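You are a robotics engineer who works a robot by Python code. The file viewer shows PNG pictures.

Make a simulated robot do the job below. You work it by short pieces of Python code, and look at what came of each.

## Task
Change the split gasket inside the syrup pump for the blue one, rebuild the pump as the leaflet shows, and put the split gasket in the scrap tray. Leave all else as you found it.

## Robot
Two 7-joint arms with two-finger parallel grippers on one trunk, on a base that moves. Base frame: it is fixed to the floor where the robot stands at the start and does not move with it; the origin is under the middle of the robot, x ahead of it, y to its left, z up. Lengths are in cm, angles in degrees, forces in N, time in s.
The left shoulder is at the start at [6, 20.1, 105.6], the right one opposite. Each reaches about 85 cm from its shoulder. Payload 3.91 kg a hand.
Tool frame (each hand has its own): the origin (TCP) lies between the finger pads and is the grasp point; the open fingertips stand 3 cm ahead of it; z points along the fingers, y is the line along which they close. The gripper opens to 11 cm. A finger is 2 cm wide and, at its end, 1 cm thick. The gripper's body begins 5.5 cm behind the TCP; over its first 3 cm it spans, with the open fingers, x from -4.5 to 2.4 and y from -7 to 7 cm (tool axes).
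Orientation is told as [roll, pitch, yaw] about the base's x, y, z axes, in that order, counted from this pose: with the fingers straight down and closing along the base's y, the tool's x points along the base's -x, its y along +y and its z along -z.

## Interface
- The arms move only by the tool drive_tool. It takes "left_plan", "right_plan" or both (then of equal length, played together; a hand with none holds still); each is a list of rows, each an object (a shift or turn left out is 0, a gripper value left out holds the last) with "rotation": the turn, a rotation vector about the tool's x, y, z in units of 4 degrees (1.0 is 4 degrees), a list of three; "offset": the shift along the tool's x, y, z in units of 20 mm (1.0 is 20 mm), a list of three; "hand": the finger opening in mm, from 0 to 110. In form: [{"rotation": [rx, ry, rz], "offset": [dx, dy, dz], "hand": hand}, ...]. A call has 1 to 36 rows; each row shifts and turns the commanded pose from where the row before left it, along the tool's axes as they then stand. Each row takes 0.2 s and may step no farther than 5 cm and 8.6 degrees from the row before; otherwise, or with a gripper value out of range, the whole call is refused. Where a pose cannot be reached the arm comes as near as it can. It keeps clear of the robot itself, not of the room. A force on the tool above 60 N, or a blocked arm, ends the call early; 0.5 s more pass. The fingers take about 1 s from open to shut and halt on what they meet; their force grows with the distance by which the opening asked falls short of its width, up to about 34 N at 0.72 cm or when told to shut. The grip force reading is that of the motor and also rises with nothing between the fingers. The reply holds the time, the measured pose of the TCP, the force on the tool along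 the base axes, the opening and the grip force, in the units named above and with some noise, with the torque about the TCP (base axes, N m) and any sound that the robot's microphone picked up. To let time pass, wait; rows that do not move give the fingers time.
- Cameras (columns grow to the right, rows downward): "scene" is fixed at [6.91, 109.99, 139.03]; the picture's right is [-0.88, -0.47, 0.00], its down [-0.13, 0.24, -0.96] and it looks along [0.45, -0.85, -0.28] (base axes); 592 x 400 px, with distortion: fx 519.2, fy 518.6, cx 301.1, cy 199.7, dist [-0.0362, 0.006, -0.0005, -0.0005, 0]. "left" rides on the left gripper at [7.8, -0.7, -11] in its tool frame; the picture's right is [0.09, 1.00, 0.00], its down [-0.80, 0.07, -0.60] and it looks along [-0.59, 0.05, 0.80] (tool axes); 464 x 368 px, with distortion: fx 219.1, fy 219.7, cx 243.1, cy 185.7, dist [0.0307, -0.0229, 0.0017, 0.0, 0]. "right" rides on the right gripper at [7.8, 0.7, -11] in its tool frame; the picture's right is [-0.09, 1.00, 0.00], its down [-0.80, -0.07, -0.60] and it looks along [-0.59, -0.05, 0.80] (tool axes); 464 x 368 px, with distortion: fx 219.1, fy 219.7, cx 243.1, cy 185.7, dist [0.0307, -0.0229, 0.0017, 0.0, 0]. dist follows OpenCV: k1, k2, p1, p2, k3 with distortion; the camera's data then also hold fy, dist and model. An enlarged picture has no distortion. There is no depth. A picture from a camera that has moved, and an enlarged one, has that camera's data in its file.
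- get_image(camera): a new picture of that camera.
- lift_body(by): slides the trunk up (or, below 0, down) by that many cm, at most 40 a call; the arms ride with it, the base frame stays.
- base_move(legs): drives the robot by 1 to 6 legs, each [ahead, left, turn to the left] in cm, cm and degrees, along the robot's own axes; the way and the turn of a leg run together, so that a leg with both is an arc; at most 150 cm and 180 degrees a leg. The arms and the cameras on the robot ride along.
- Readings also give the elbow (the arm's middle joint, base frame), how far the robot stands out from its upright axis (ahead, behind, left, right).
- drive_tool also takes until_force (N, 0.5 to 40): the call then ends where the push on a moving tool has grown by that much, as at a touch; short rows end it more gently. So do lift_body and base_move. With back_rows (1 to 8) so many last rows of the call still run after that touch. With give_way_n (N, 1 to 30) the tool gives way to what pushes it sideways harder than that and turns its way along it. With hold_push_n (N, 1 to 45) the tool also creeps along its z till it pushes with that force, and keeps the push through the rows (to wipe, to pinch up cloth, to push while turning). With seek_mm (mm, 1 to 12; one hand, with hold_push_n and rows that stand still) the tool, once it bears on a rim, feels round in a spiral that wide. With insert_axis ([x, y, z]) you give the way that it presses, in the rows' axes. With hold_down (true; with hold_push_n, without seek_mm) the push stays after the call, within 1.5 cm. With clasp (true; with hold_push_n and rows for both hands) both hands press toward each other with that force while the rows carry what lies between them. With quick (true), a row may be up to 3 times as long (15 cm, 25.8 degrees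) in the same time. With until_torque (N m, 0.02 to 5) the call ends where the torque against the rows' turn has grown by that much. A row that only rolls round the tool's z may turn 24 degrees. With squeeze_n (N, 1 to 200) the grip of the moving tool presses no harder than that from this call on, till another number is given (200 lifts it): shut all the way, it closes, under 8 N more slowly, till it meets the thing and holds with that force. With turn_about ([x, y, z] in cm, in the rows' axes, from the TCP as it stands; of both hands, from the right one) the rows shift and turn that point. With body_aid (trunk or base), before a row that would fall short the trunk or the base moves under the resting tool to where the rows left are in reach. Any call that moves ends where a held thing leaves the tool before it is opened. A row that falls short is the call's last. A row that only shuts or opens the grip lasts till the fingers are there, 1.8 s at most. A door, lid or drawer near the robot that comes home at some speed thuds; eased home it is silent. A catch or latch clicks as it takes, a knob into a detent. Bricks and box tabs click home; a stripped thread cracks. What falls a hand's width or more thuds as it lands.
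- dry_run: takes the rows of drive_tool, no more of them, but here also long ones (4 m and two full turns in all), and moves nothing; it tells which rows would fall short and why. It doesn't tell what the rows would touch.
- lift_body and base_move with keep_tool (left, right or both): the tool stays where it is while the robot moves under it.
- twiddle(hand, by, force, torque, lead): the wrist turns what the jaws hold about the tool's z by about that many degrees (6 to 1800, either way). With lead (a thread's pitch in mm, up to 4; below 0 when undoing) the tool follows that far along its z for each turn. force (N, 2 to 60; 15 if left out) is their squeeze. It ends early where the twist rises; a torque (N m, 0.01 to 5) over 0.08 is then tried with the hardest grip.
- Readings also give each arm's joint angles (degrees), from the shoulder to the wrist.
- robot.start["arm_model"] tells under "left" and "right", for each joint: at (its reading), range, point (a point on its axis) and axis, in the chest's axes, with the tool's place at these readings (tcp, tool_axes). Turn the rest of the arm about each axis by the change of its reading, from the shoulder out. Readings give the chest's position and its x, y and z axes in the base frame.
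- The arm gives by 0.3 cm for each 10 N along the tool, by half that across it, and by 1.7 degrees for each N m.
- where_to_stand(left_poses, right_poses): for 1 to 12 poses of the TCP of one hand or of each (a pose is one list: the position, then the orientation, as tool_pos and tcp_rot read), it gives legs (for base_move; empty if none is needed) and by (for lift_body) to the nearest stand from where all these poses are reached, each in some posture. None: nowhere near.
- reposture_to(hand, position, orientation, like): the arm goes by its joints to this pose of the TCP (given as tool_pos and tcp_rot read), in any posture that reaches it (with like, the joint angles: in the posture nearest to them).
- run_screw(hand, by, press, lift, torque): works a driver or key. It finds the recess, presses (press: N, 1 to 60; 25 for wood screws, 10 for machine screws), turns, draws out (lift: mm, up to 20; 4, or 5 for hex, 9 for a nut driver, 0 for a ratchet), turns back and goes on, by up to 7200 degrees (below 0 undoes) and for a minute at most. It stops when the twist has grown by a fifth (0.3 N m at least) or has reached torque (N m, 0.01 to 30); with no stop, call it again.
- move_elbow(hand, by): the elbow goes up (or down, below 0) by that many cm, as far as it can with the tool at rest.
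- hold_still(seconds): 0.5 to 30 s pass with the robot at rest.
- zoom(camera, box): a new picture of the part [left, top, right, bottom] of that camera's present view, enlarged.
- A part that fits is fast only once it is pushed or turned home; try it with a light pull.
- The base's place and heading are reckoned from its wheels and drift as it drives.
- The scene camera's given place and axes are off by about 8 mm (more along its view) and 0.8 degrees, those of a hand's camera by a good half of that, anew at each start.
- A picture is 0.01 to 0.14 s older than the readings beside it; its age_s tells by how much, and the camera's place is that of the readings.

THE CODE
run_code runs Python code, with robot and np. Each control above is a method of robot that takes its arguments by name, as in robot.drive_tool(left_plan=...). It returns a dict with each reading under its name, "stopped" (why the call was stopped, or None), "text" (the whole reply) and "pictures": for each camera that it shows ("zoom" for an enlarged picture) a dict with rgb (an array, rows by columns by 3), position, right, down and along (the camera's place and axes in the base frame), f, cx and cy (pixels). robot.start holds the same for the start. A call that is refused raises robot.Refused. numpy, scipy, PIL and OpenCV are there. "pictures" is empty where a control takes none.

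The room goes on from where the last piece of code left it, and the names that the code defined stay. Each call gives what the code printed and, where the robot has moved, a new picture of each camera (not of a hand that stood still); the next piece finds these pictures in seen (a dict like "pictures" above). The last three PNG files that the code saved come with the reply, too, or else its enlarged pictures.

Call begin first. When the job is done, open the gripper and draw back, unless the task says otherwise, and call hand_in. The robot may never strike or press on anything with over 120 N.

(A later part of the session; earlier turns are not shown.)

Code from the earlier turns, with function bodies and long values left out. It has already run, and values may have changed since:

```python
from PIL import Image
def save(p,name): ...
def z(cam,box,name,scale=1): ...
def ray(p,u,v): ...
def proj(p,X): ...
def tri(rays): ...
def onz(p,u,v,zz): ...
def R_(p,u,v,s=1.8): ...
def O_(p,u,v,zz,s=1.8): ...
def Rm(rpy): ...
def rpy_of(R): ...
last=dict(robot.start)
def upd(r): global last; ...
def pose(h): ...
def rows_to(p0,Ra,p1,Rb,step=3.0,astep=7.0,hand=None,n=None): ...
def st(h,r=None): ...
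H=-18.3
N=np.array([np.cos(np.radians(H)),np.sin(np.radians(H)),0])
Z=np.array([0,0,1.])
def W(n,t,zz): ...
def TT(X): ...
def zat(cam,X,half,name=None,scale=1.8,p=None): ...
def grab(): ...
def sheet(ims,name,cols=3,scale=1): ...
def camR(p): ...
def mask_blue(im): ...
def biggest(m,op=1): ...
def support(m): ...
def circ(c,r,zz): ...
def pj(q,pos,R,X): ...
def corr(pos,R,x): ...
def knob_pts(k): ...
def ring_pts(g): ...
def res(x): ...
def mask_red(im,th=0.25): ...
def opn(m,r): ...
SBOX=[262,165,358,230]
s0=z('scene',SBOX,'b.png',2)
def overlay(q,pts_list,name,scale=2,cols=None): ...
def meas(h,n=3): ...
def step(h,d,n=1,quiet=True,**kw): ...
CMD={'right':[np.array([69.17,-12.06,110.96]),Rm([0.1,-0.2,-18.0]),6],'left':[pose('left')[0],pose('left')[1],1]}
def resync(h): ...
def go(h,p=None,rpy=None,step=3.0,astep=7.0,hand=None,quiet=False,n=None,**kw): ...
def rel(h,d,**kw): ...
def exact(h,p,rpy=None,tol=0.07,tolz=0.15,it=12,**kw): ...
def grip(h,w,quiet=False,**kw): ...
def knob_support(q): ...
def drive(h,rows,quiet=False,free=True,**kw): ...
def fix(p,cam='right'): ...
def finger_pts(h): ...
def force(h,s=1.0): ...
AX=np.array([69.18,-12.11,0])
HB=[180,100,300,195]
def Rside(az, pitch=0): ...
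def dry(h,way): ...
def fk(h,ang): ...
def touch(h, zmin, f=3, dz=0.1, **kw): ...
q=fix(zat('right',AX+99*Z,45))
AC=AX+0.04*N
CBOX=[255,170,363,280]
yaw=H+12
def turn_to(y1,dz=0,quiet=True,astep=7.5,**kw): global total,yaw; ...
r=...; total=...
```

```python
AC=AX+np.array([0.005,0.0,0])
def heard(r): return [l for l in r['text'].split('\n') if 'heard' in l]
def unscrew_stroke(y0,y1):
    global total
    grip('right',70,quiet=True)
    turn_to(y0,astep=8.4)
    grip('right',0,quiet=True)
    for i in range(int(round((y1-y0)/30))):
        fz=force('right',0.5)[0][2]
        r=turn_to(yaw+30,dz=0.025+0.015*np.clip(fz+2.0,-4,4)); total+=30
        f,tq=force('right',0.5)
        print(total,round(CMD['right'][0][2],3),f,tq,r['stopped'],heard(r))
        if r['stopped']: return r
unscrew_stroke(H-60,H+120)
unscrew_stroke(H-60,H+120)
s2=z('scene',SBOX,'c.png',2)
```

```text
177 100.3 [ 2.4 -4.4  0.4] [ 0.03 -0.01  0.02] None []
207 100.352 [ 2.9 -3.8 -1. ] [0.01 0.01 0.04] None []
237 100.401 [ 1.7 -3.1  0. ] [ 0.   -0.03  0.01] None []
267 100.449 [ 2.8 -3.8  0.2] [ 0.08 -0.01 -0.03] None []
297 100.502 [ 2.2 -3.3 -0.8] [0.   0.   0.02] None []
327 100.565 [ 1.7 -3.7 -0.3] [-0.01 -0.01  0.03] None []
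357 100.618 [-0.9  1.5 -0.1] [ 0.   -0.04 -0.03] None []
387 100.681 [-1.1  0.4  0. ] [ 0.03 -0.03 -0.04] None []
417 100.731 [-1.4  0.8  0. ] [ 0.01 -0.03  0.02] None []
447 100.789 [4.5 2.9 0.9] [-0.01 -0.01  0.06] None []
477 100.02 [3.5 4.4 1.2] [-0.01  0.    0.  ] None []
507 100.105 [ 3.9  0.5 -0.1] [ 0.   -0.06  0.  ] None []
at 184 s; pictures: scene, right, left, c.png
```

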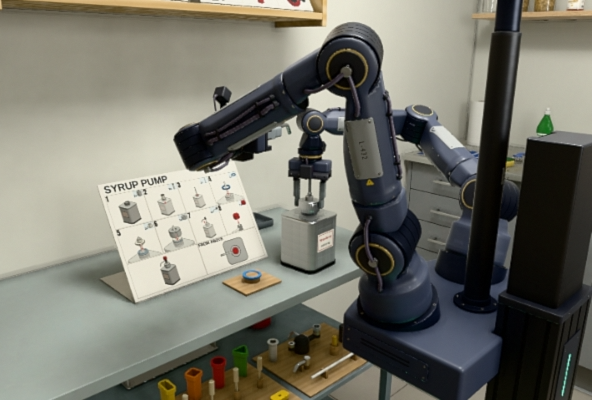

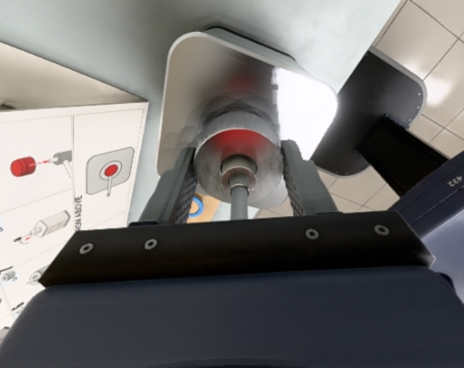

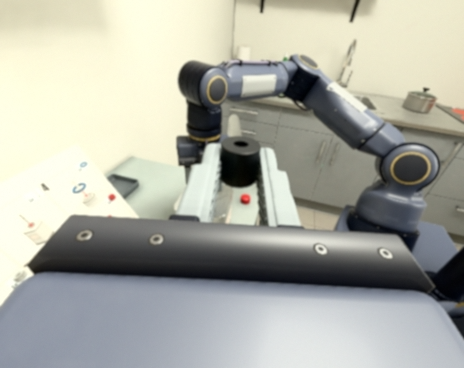

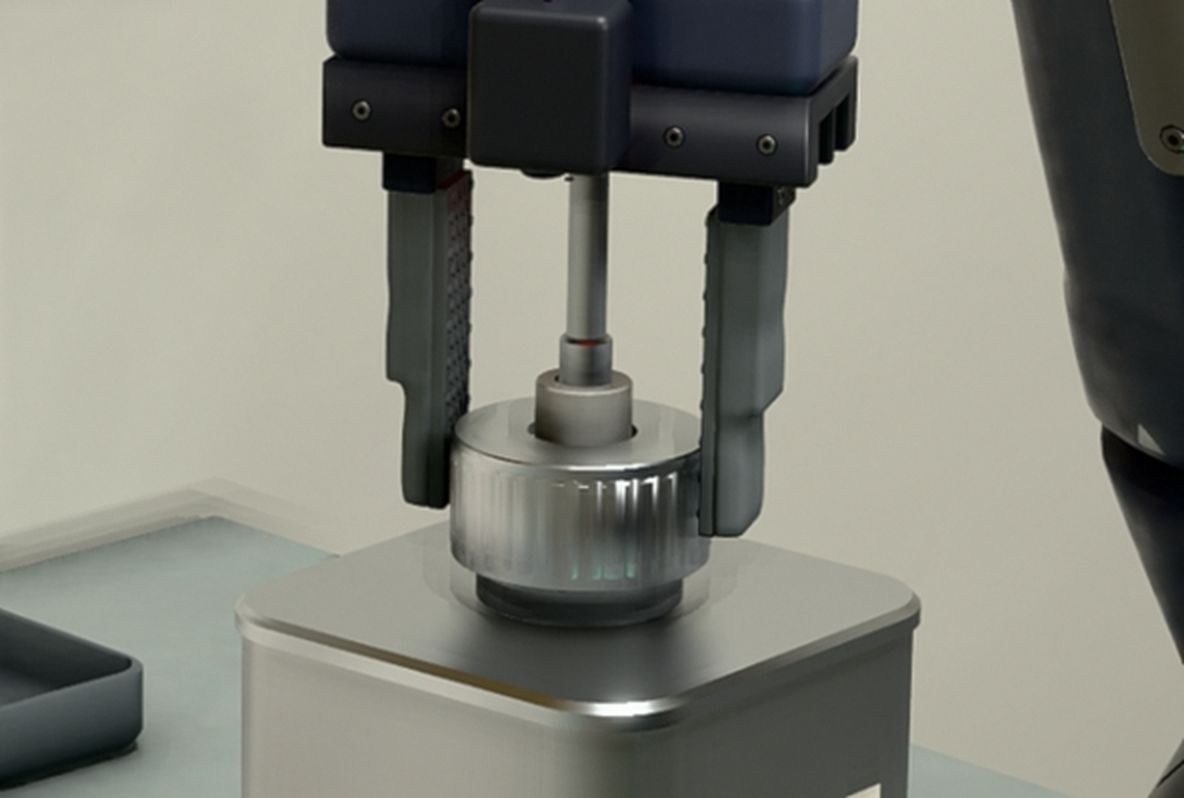

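```python
print(last['text'])
for i in range(4):
    r=rel('right',[0,0,0.2],n=1,free=False); print(CMD['right'][0],heard(r))
    if r['stopped'] or r['right_force'][2]<-5: break
s2=z('scene',SBOX,'c.png',2)
```

```text
time_s: 184.3
left_tool_pos: [64.38, 18.84, 122.1]
left_tcp_rot: [17.4, 89.9, 104.0]
left_force: [-0.8, -0.6, -0.3]
left_mean force: [0.19, 0.31, -0.5]
left_wrist_torque: [0.01, 0.02, 0.02]
left_width: 2.43
left_finger_force: 33.6
left_joint angles: [18.0, -0.1, -15.3, 109.7, 65.5, 98.9, 60.0]
left_elbow: [38.48, 36.07, 137.66]
right_tool_pos: [69.27, -12.28, 100.01]
right_tcp_rot: [-0.1, 0.0, 101.5]
right_force: [3.9, 0.5, -0.1]
right_mean force: [3.63, 0.83, 0.03]
right_wrist_torque: [0.0, -0.06, 0.0]
right_width: 5.79
right_finger_force: 33.4
right_joint angles: [12.4, 60.9, 68.1, 82.2, -67.1, 92.3, -59.0]
right_elbow: [45.9, -33.33, 119.25]
trunk travel left (down, up): [-50.2, 8.8]
robot x, y, heading: [22.84, 7.91, -18.2]
stands out: [56.4, 28.7, 48.2, 38.8]
chest position: [22.78, 7.67, 105.89]
chest axes: [[0.9501, -0.312, -0.0025], [0.312, 0.9501, -0.0007], [0.0026, -0.0001, 1.0]]
right t 184.6 pos [69.27, -12.28, 100.01] rot [-0.1, 0.0, 101.5] F [2.7, 3.4, -3.1] T [-0.01, -0.09, 0.03] w 5.79 g 33.6 stop: None
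[ 69.185 -12.11  100.305] []
right t 184.9 pos [69.27, -12.28, 100.01] rot [-0.1, -0.1, 101.5] F [2.8, 2.5, -7.4] T [0.12, -0.19, 0.06] w 5.79 g 34.1 stop: None
[ 69.185 -12.11  100.505] []
at 185 s; pictures: scene, c.png
```

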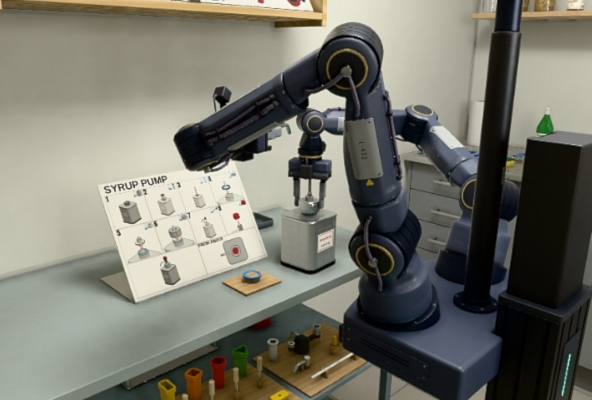

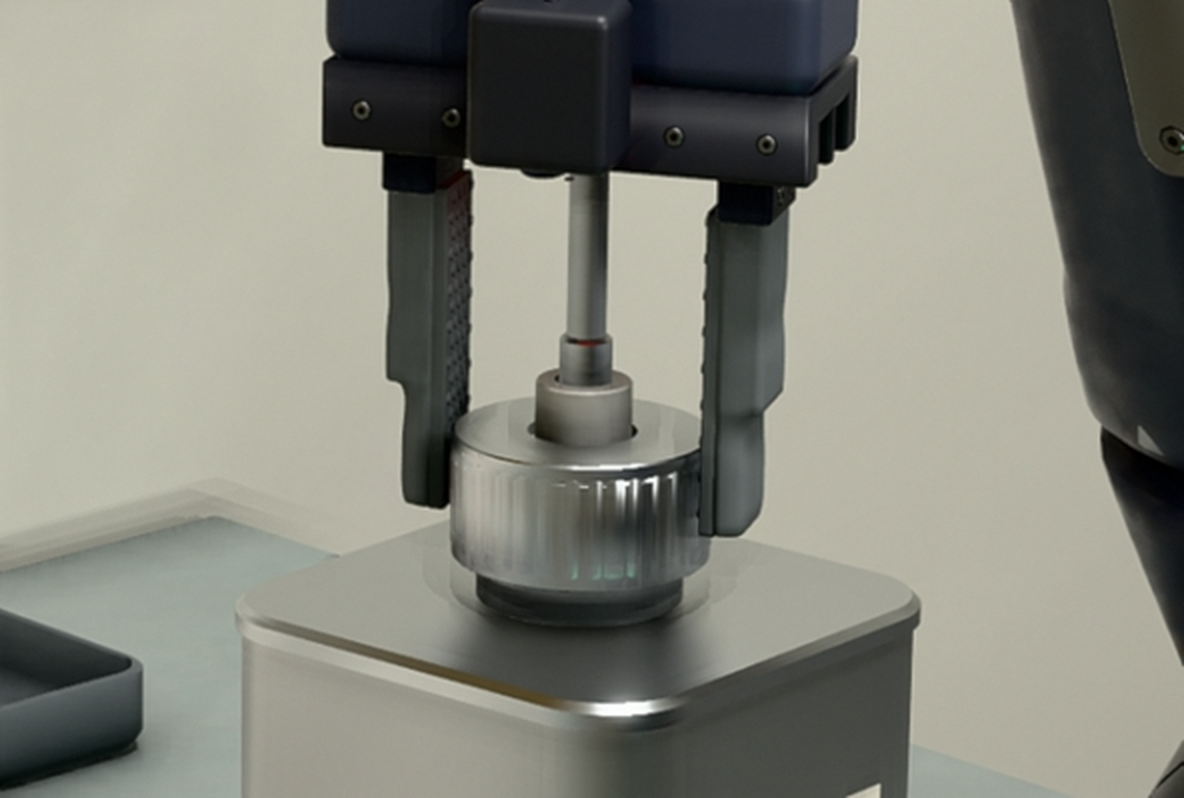

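```python
print(force('right',1.0),last['right_tool_pos'],CMD['right'][0])
def mf(h,s=0.8):
    r=upd(robot.hold_still(seconds=s)); return np.array(r[h+'_mean force'])
for i in range(4):
    f=mf('right'); d=np.array([0.013*f[0],0.013*f[1],0.025*f[2]])
    r=rel('right',d,n=1,free=False,quiet=True); print(f,d.round(3),r['right_tool_pos'],r['right_wrist_torque'],CMD['right'][0].round(2),heard(r))
print(mf('right'),last['right_wrist_torque'],last['right_tool_pos'])
s2=z('scene',SBOX,'c.png',2)
```

```text
(array([ 2.4,  2.7, -6.7]), array([ 0.11, -0.13,  0.02])) [69.26, -12.32, 100.02] [ 69.185 -12.11  100.505]
[ 2.18  2.68 -6.33] [ 0.028  0.035 -0.158] [69.26, -12.3, 100.02] [-0.06, -0.06, 0.01] [ 69.21 -12.08 100.35] []
[ 3.69  1.96 -4.15] [ 0.048  0.025 -0.104] [69.27, -12.28, 100.01] [0.07, -0.16, 0.03] [ 69.26 -12.05 100.24] []
[ 1.47 -0.81 -3.57] [ 0.019 -0.011 -0.089] [69.27, -12.28, 100.01] [-0.04, -0.05, -0.04] [ 69.28 -12.06 100.15] []
[-1.11  0.41 -1.81] [-0.014  0.005 -0.045] [69.27, -12.28, 100.01] [0.02, -0.1, 0.0] [ 69.27 -12.05 100.11] []
[ 0.16 -1.16 -7.03] [0.0, -0.03, 0.0] [69.27, -12.28, 100.01]
at 192 s; pictures: scene, left, c.png
```

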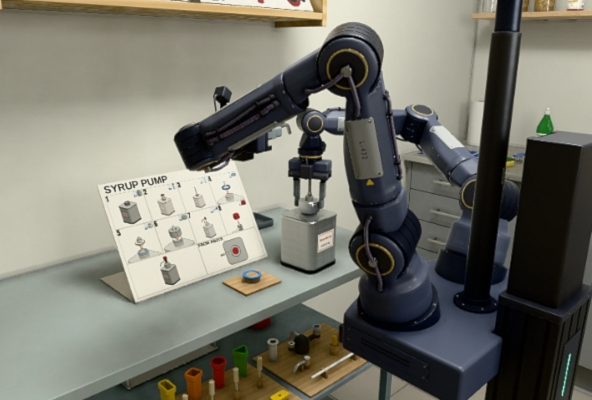

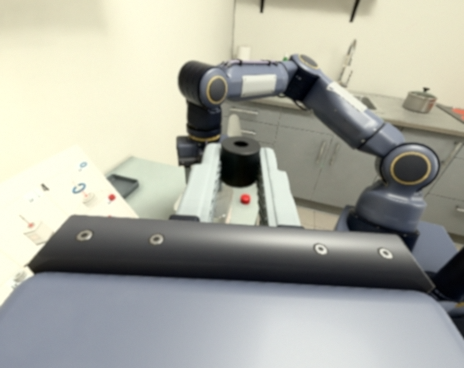

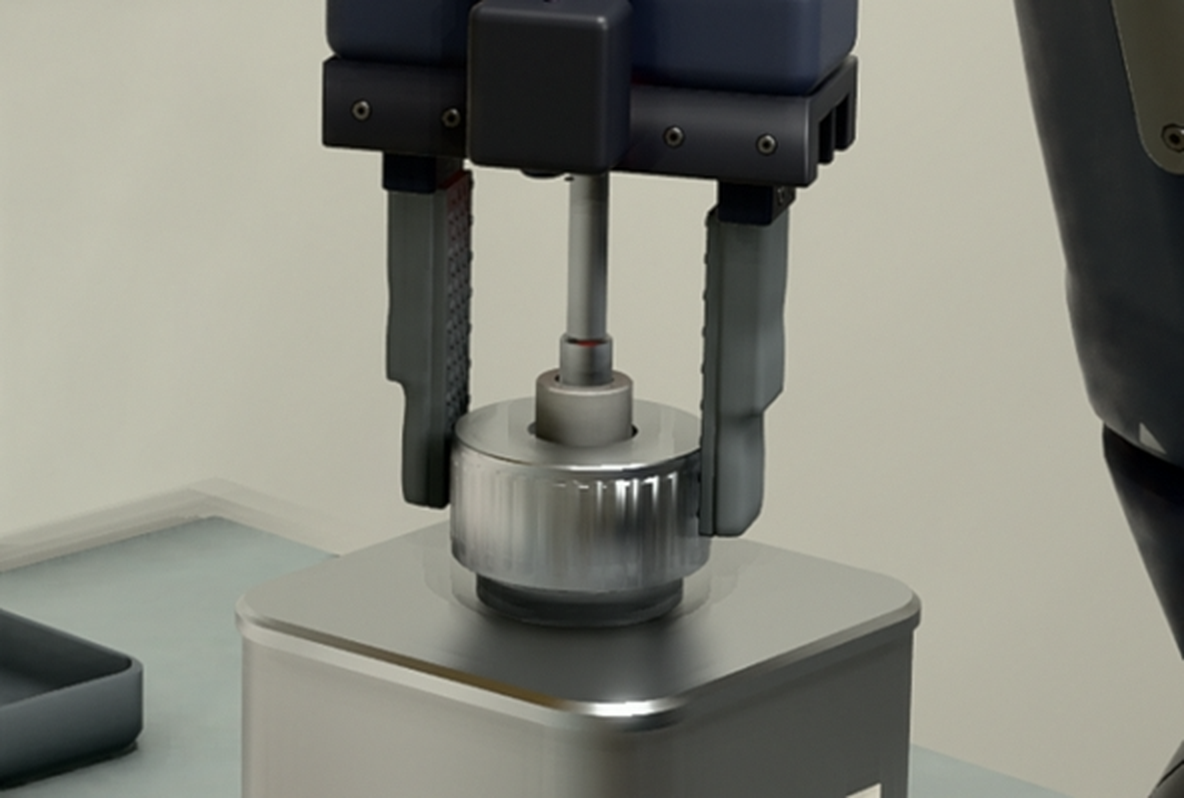

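```python
print(last['chest position'],last['trunk travel left (down, up)'])
grip('right',72); resync('right')
print(last['chest position'],last['trunk travel left (down, up)'])
go('right',AC+100.3*Z,[0,0,H],astep=8.4); yaw=H
print(last['chest position'],last['trunk travel left (down, up)'],last['right_joint angles'],last['right_elbow'])
r=upd(robot.move_elbow(hand='right',by=10)); st('right')
print(last['chest position'],last['trunk travel left (down, up)'],last['right_joint angles'],last['right_elbow'])
def sz(name=None):
    q=robot.zoom(camera='scene',box=SBOX)['pictures']['zoom']
    if name: Image.fromarray(q['rgb']).resize((1184,798),Image.LANCZOS).save(name)
    return q
s3=sz()
def crop(q): return np.array(Image.fromarray(q['rgb'][160:330,205:375]).resize((510,510),Image.BICUBIC))
sheet([crop(s0),crop(s2),crop(s3)],'a.png')
```

```text
[22.87, 7.75, 105.89] [-50.2, 8.8]
right t 195.0 pos [69.21, -12.26, 99.67] rot [-0.1, 0.0, 101.4] F [-0.4, -0.3, 0.0] T [0.01, 0.02, 0.0] w 7.17 g 0.0 stop: None
[22.85, 7.7, 105.8] [-50.3, 8.7]
right t 198.4 pos [69.13, -12.13, 100.8] rot [-0.1, 0.2, -18.4] F [0.2, 0.0, -0.4] T [0.01, 0.0, -0.01] w 7.17 g 0.1 stop: None
[22.95, 7.68, 106.01] [-50.3, 8.7] [5.8, 51.7, 52.4, 81.4, -54.4, 83.8, 55.4] [44.13, -30.55, 124.65]
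right t 200.6 pos [68.95, -12.02, 100.8] rot [0.0, 0.1, -18.3] F [0.0, -0.8, 0.7] T [0.01, 0.02, 0.01] w 7.17 g 0.0 stop: None
[22.89, 7.77, 106.04] [-50.3, 8.7] [-39.8, 42.8, -24.5, 81.6, -2.5, 65.5, 21.6] [40.7, -13.86, 134.27]
at 201 s; pictures: scene, right, left, a.png
```

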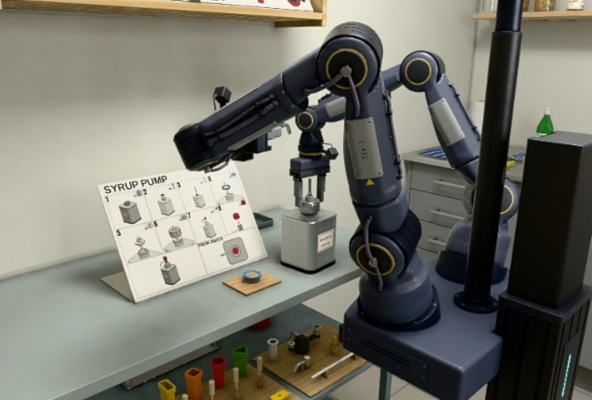

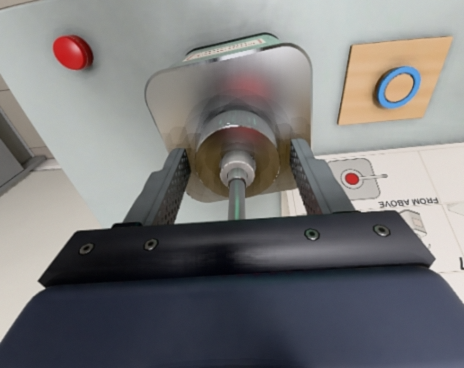

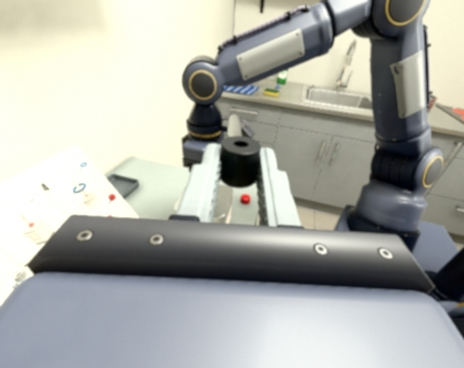

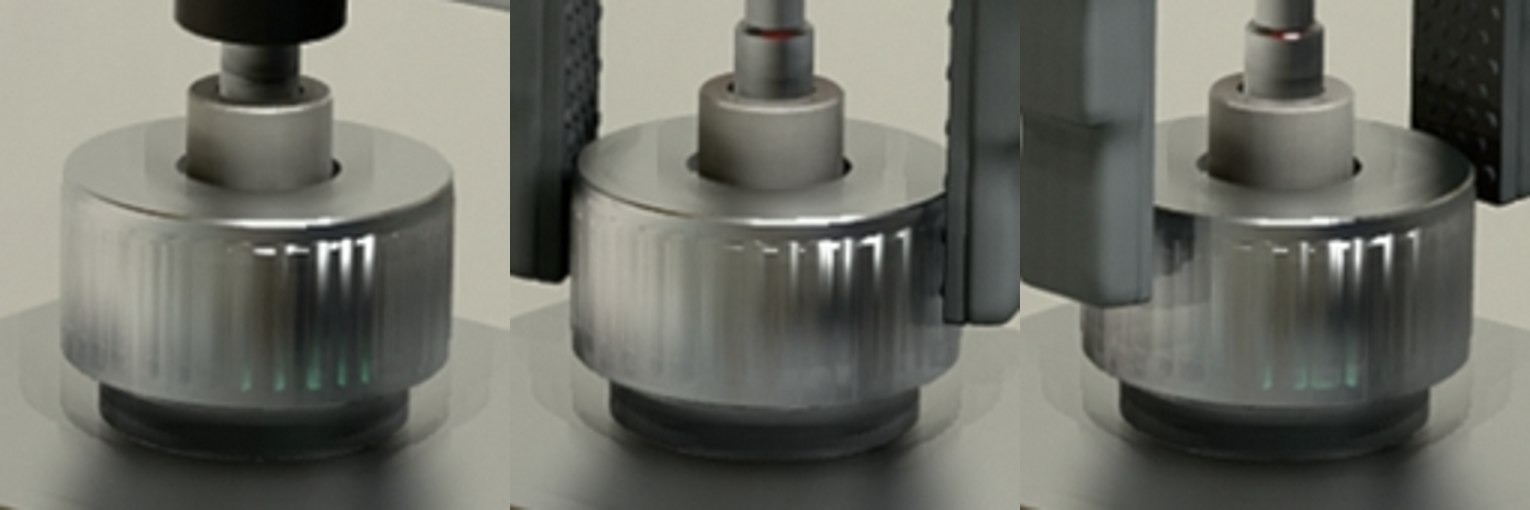

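```python
def settle(h,p,rpy=None,n=4,amp=0.4):
    resync(h); p=np.array(p,float); E=[]
    for i in range(n):
        go(h,p+amp*Z,rpy,quiet=True); E.append(pose(h)[0]-p-amp*Z)
        go(h,p,rpy,quiet=True); E.append(pose(h)[0]-p)
    print(np.array(E).round(2).T, last['chest position']); st(h)
settle('right',AC+100.1*Z,[0,0,H],3)
grip('right',0)
print(mf('right'))
r=upd(robot.twiddle(hand='right',by=-180,force=25,lead=-3)); print(r['text']); resync('right')
s4=sz()
sheet([crop(s0),crop(s3),crop(s4)],'a.png')
```

```text
[[ 0.09  0.05  0.    0.11  0.11  0.11]
 [ 0.13 -0.19  0.11 -0.02 -0.07 -0.06]
 [ 0.02  0.    0.01 -0.03 -0.16 -0.02]] [22.9, 7.74, 106.04]
right t 203.9 pos [69.3, -12.17, 100.08] rot [-0.1, 0.2, -18.3] F [0.3, 0.2, 0.5] T [0.02, -0.04, 0.01] w 7.17 g 0.0 stop: None
right t 205.7 pos [69.29, -12.19, 100.05] rot [0.0, 0.1, -18.3] F [0.3, -2.4, -0.5] T [0.04, -0.07, -0.01] w 5.77 g 33.9 stop: None
[ 0.44 -2.82 -0.02]
time_s: 216.0
left_tool_pos: [64.18, 18.73, 122.15]
left_tcp_rot: [6.0, 89.9, 92.6]
left_force: [-0.4, -0.6, -0.5]
left_mean force: [-0.18, -0.12, -0.25]
left_wrist_torque: [0.02, 0.04, 0.03]
left_width: 2.43
left_finger_force: 34.5
left_joint angles: [18.0, 0.1, -15.3, 109.7, 65.5, 98.9, 59.8]
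left_elbow: [38.39, 35.81, 137.85]
right_tool_pos: [69.13, -12.16, 100.3]
right_tcp_rot: [0.0, 0.2, 161.6]
right_force: [0.3, -0.4, 0.1]
right_mean force: [-0.45, 0.21, -0.02]
right_wrist_torque: [-0.03, -0.02, 0.01]
right_width: 7.28
right_finger_force: 0.0
right_joint angles: [-12.8, 42.1, 18.0, 82.0, -31.9, 70.3, -138.0]
right_elbow: [41.76, -23.48, 131.27]
trunk travel left (down, up): [-50.4, 8.6]
robot x, y, heading: [22.84, 7.91, -18.2]
stands out: [60.6, 28.7, 48.2, 31.3]
chest position: [22.89, 7.73, 105.99]
chest axes: [[0.9501, -0.312, -0.0017], [0.312, 0.9501, -0.0007], [0.0018, 0.0001, 1.0]]
fingers rolled: -180.0
strokes: 2
at 216 s; pictures: scene, right, left, a.png
```

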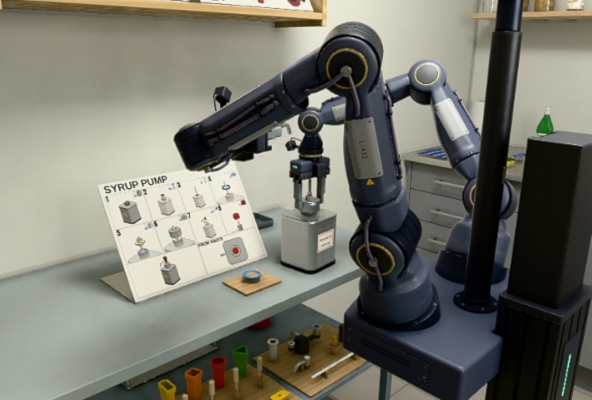

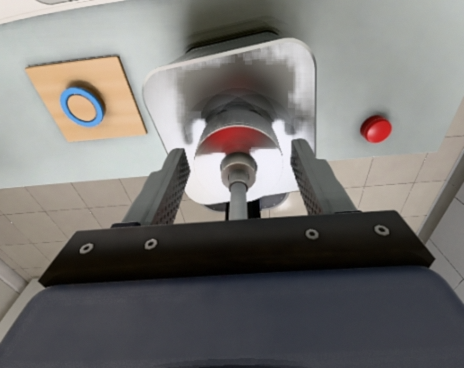

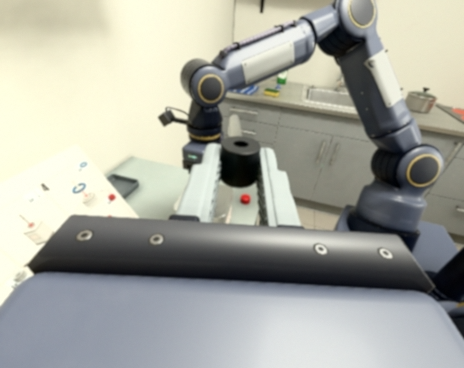

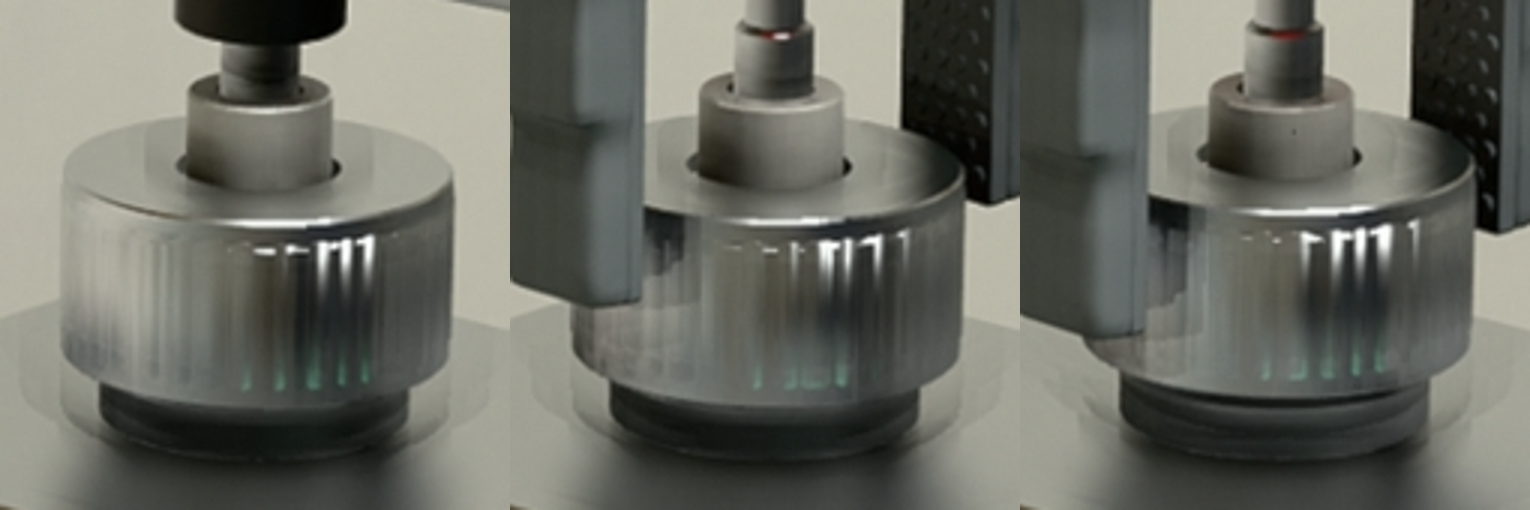

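```python
def yaw_to(h,y0,y1,p=None,astep=8.4,**kw):
    n=max(1,int(np.ceil(abs(y1-y0)/100)))
    for i in range(1,n+1):
        r=go(h,p,[0,0,y0+(y1-y0)*i/n],astep=astep,quiet=(i<n),**kw)
        if r['stopped']: break
    return r
yaw_to('right',H+180,H-30,p=AC+100.3*Z); print(last['right_joint angles'])
r=upd(robot.twiddle(hand='right',by=-540,force=25,lead=-3)); print(r['text']); resync('right')
s5=sz()
sheet([crop(s0),crop(s4),crop(s5)],'a.png')
```

```text
right t 222.8 pos [69.15, -12.01, 100.28] rot [0.1, -0.1, -48.4] F [-0.2, -0.1, -0.7] T [0.0, 0.0, 0.02] w 7.28 g 0.1 stop: None
[-42.1, 44.1, -28.7, 82.0, 0.8, 64.3, 49.3]
time_s: 258.8
left_tool_pos: [64.18, 18.73, 122.15]
left_tcp_rot: [7.3, 89.8, 94.0]
left_force: [-0.3, -1.7, 0.2]
left_mean force: [-0.08, 0.02, -0.48]
left_wrist_torque: [0.01, 0.0, -0.02]
left_width: 2.43
left_finger_force: 33.7
left_joint angles: [18.0, 0.1, -15.3, 109.7, 65.5, 98.9, 59.8]
left_elbow: [38.31, 36.06, 137.7]
right_tool_pos: [69.14, -12.09, 100.67]
right_tcp_rot: [0.2, -0.5, 132.0]
right_force: [-0.3, 0.0, -0.4]
right_mean force: [0.95, -0.17, -0.1]
right_wrist_torque: [-0.02, 0.05, -0.01]
right_width: 7.31
right_finger_force: 0.0
right_joint angles: [-13.0, 42.1, 18.0, 81.2, -31.2, 71.5, -109.1]
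right_elbow: [41.86, -23.8, 130.95]
trunk travel left (down, up): [-50.4, 8.6]
robot x, y, heading: [22.84, 7.91, -18.2]
stands out: [59.4, 28.7, 48.2, 31.3]
chest position: [22.89, 7.73, 105.99]
chest axes: [[0.9501, -0.312, -0.0017], [0.312, 0.9501, -0.0007], [0.0018, 0.0001, 1.0]]
fingers rolled: -540.0
strokes: 4
at 259 s; pictures: scene, right, a.png
```

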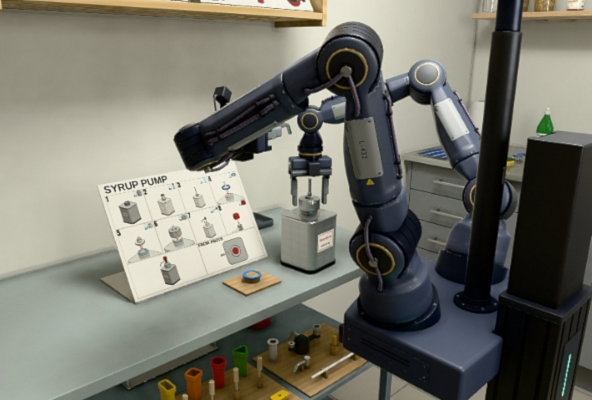

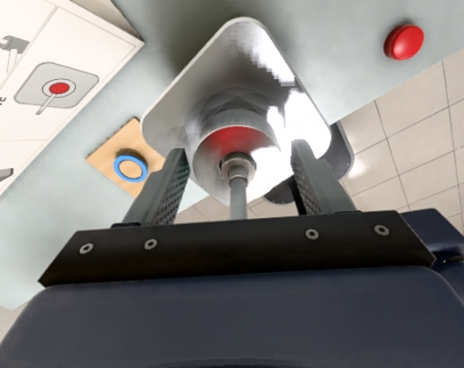

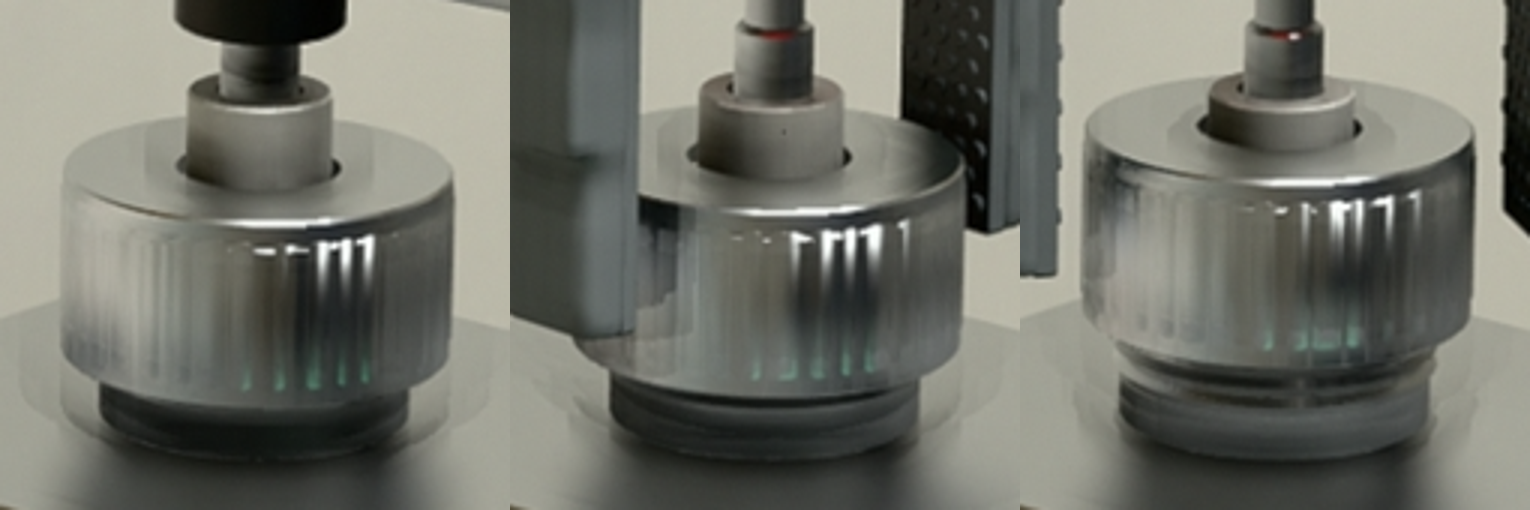

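```python
yaw_to('right',132,H-30,p=AC+100.7*Z)
r=upd(robot.twiddle(hand='right',by=-360,force=25,lead=-3)); print(r['text']); resync('right')
s6=sz()
sheet([crop(s0),crop(s5),crop(s6)],'a.png')
```

```text
right t 264.2 pos [69.06, -12.19, 100.69] rot [-0.2, 0.0, -48.1] F [0.4, -0.3, 0.6] T [0.0, 0.02, -0.02] w 7.31 g 0.1 stop: None
time_s: 285.9
left_tool_pos: [64.18, 18.73, 122.15]
left_tcp_rot: [7.0, 89.9, 93.7]
left_force: [-0.4, 0.3, -0.3]
left_wrist_torque: [0.02, -0.03, -0.04]
left_width: 2.43
left_finger_force: 34.0
left_joint angles: [18.0, 0.1, -15.3, 109.7, 65.5, 98.9, 59.8]
left_elbow: [38.27, 35.89, 137.78]
right_tool_pos: [68.96, -12.14, 101.59]
right_tcp_rot: [0.1, 0.0, 132.5]
right_force: [-0.5, -0.3, -1.2]
right_wrist_torque: [0.01, -0.02, 0.04]
right_width: 5.8
right_finger_force: 20.5
right_joint angles: [-12.0, 41.8, 20.3, 80.5, -32.5, 73.1, -108.7]
right_elbow: [41.83, -24.38, 131.61]
trunk travel left (down, up): [-50.4, 8.6]
robot x, y, heading: [22.84, 7.91, -18.2]
stands out: [59.5, 28.7, 48.2, 31.8]
chest position: [22.9, 7.73, 105.99]
chest axes: [[0.9501, -0.312, -0.0017], [0.312, 0.9501, -0.0007], [0.0018, 0.0001, 1.0]]
fingers rolled: -360.0
strokes: 3
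stopped: it has come off its thread and is still held
at 286 s; pictures: scene, right, a.png
```

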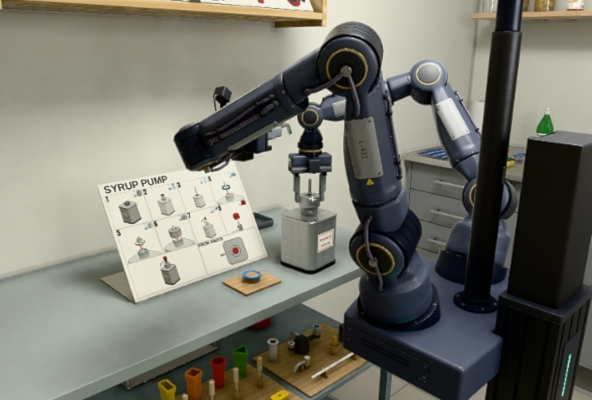

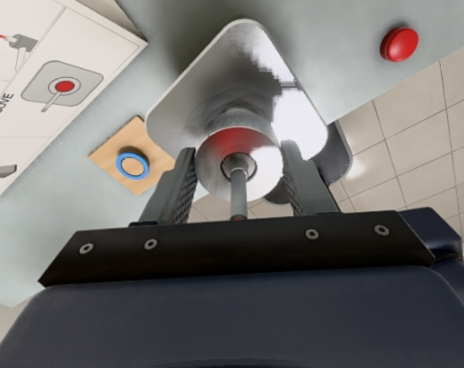

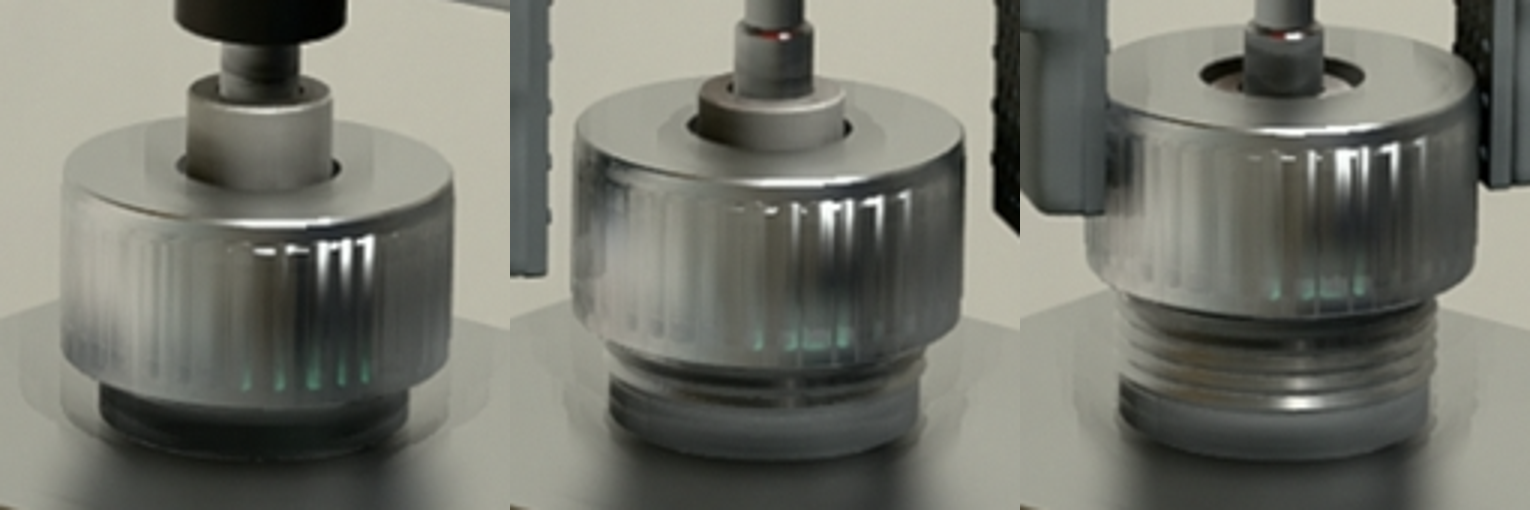

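```python
r=rel('right',[0,0,1.5],step=0.4,until_force=5)
s7=sz('b.png')
if not r['stopped']:
    r=go('right',AC+112*Z,step=1.0,until_force=5)
s8=sz('c.png')
```

```text
right t 287.1 pos [69.17, -12.25, 103.03] rot [0.1, -0.1, 132.5] F [0.0, -0.4, -0.9] T [-0.01, 0.01, 0.0] w 5.75 g 34.3 stop: None
right t 291.2 pos [69.4, -12.03, 111.94] rot [0.1, 0.0, 132.5] F [0.9, 0.3, -1.4] T [0.0, 0.0, -0.02] w 5.75 g 33.4 stop: None
at 291 s; pictures: scene, right, b.png, c.png
```

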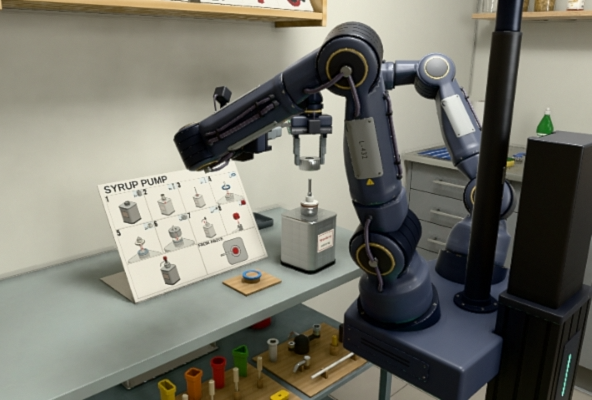

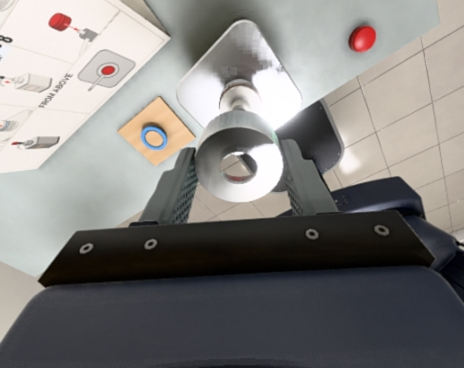

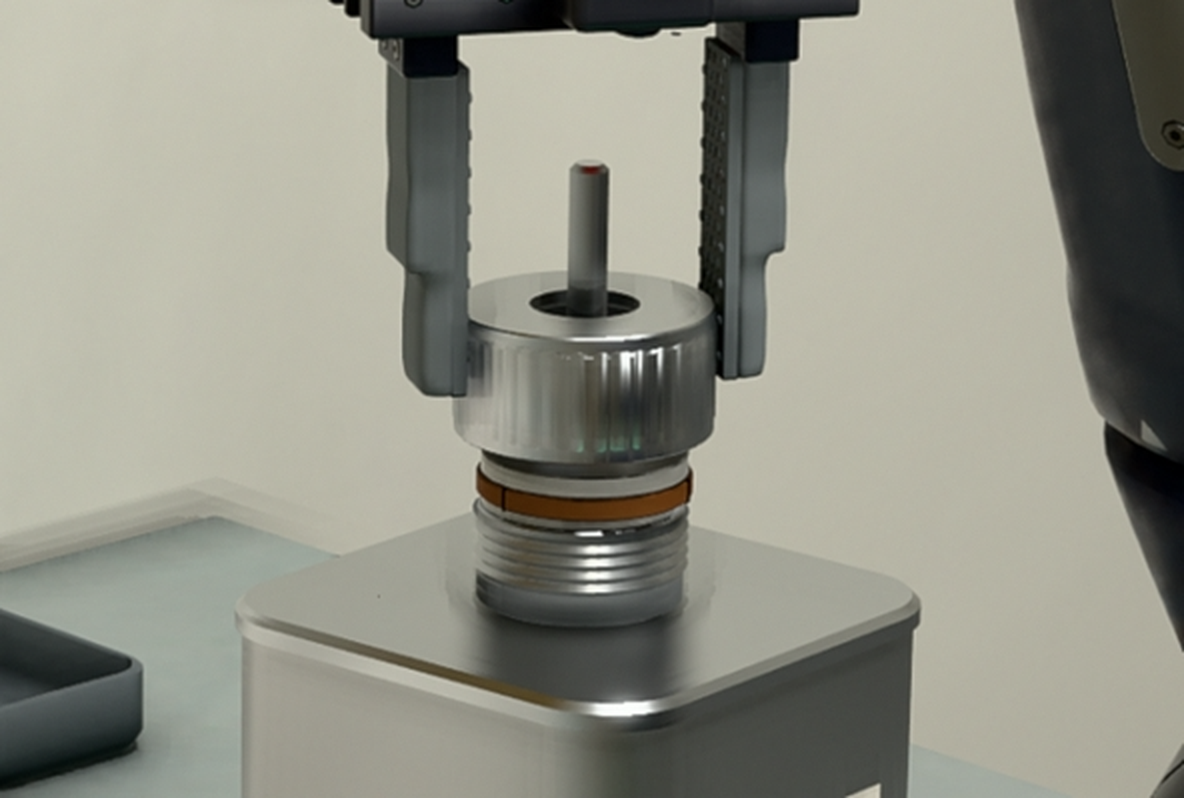

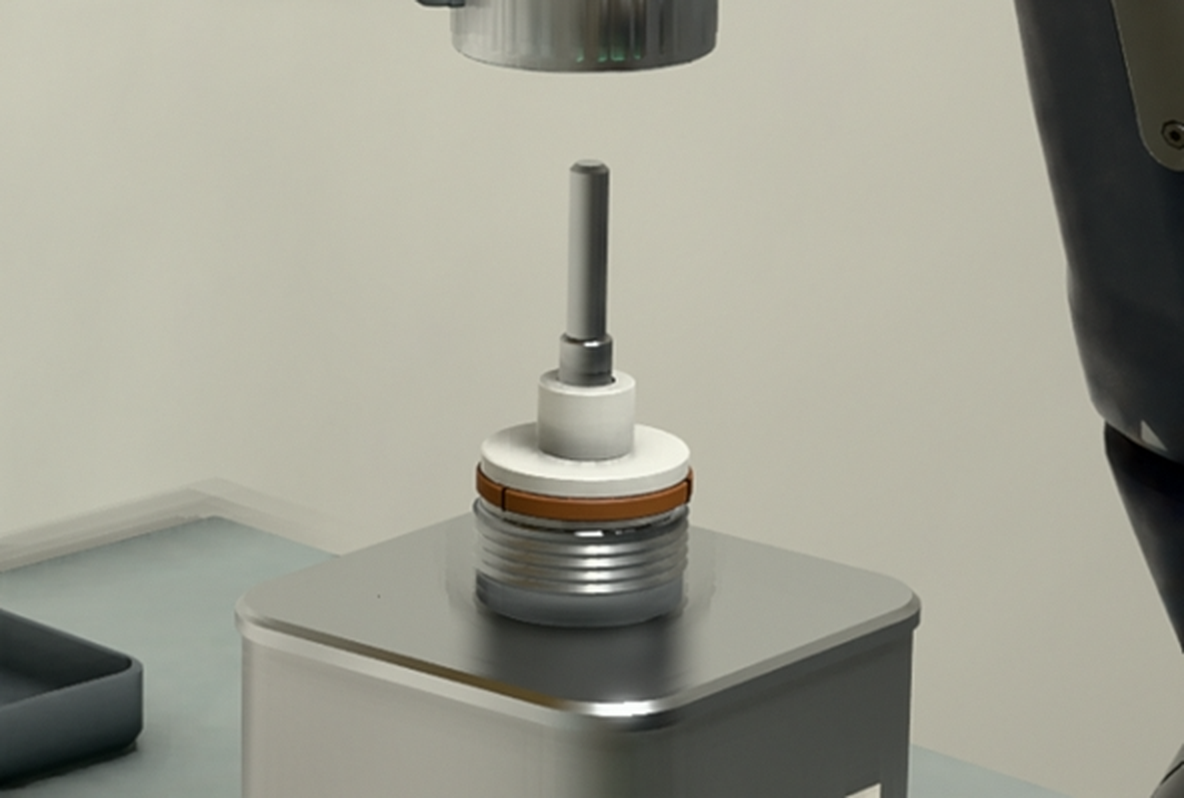

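```python
yaw_to('right',132.5,H,p=None)
go('right',W(78,-9,112),[0,0,H],quiet=True)
go('right',W(78,-9,92),[0,0,H],quiet=True)
go('right',W(78,-9,85.2),[0,0,H],step=1.5)
log=touch('right',83.3,3,0.12)
print(last['chest position'])
```

```text
right t 295.6 pos [69.34, -12.07, 112.15] rot [-0.1, 0.0, -18.5] F [-0.5, -0.2, -0.9] T [0.0, -0.02, 0.01] w 5.75 g 33.5 stop: None
right t 301.0 pos [71.27, -33.16, 85.22] rot [-0.1, 0.2, -18.3] F [0.5, -0.2, -1.5] T [0.01, -0.01, 0.02] w 5.75 g 33.5 stop: None
[(84.72, -0.6), (84.6, -1.2), (84.48, -0.9), (84.36, -0.3), (84.24, -0.4), (84.12, -0.6), (84.0, 2.2), (83.88, 5.0)]
right t 307.7 pos [71.42, -33.1, 84.21] rot [-0.2, 0.1, -18.3] F [0.0, 2.1, 4.9] T [-0.07, -0.02, -0.03] w 5.75 g 33.2 stop: None
[22.87, 7.72, 105.99]
at 308 s; pictures: scene, right, left
```

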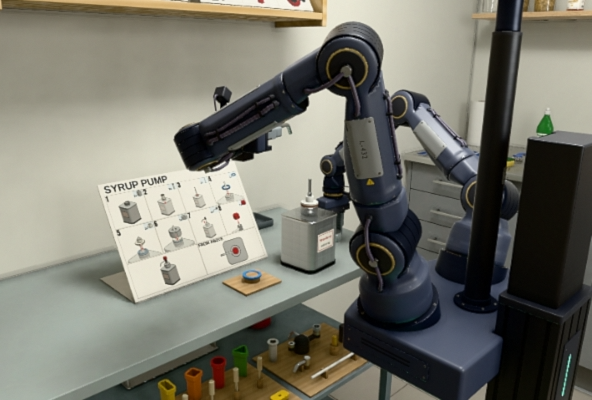

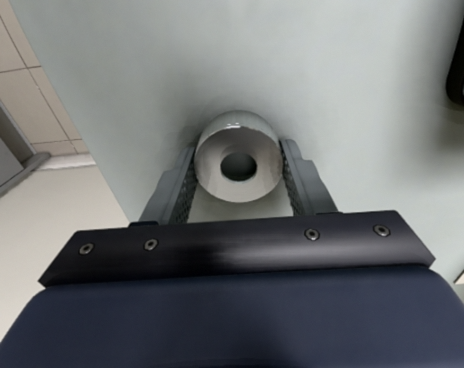

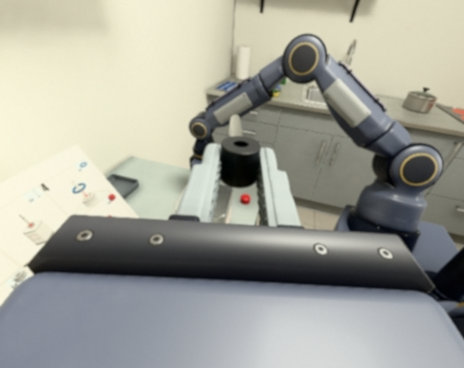

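```python
rel('right',[0,0,0.17],quiet=True,free=False)
PC=[CMD['right'][0].copy(),CMD['right'][1].copy()]
HB2=[165,90,315,210]
ref_collar=z('right',HB2,'a.png')
grip('right',78)
rel('right',[0,0,6],step=1.5,quiet=True)
go('right',W(76,-9,112),[0,0,H],quiet=True)
go('right',AC+112*Z,[0,0,H],hand=45,quiet=True)
go('right',AC+106*Z,[0,0,H],step=2,quiet=True)
go('right',AC+103*Z,[0,0,H],step=1)
q=fix(z('right',HB,'a.png'))
overlay(q,[finger_pts('right'),circ(AC,2.31,98.26)[::2],circ(AC,1.07,99.93)[::4],circ(AC,0.3,105)[::8]],'a.png')
s9=sz('b.png')
```

```text
right t 309.5 pos [71.32, -33.09, 84.18] rot [0.2, -0.2, -18.5] F [-0.2, -0.3, -0.3] T [0.0, -0.02, -0.01] w 7.76 g 0.1 stop: None
right t 316.9 pos [69.18, -12.17, 103.12] rot [0.0, 0.0, -18.3] F [0.3, 0.6, 0.0] T [0.01, -0.01, -0.01] w 4.46 g 0.1 stop: None
at 317 s; pictures: scene, right, left, a.png, b.png
```

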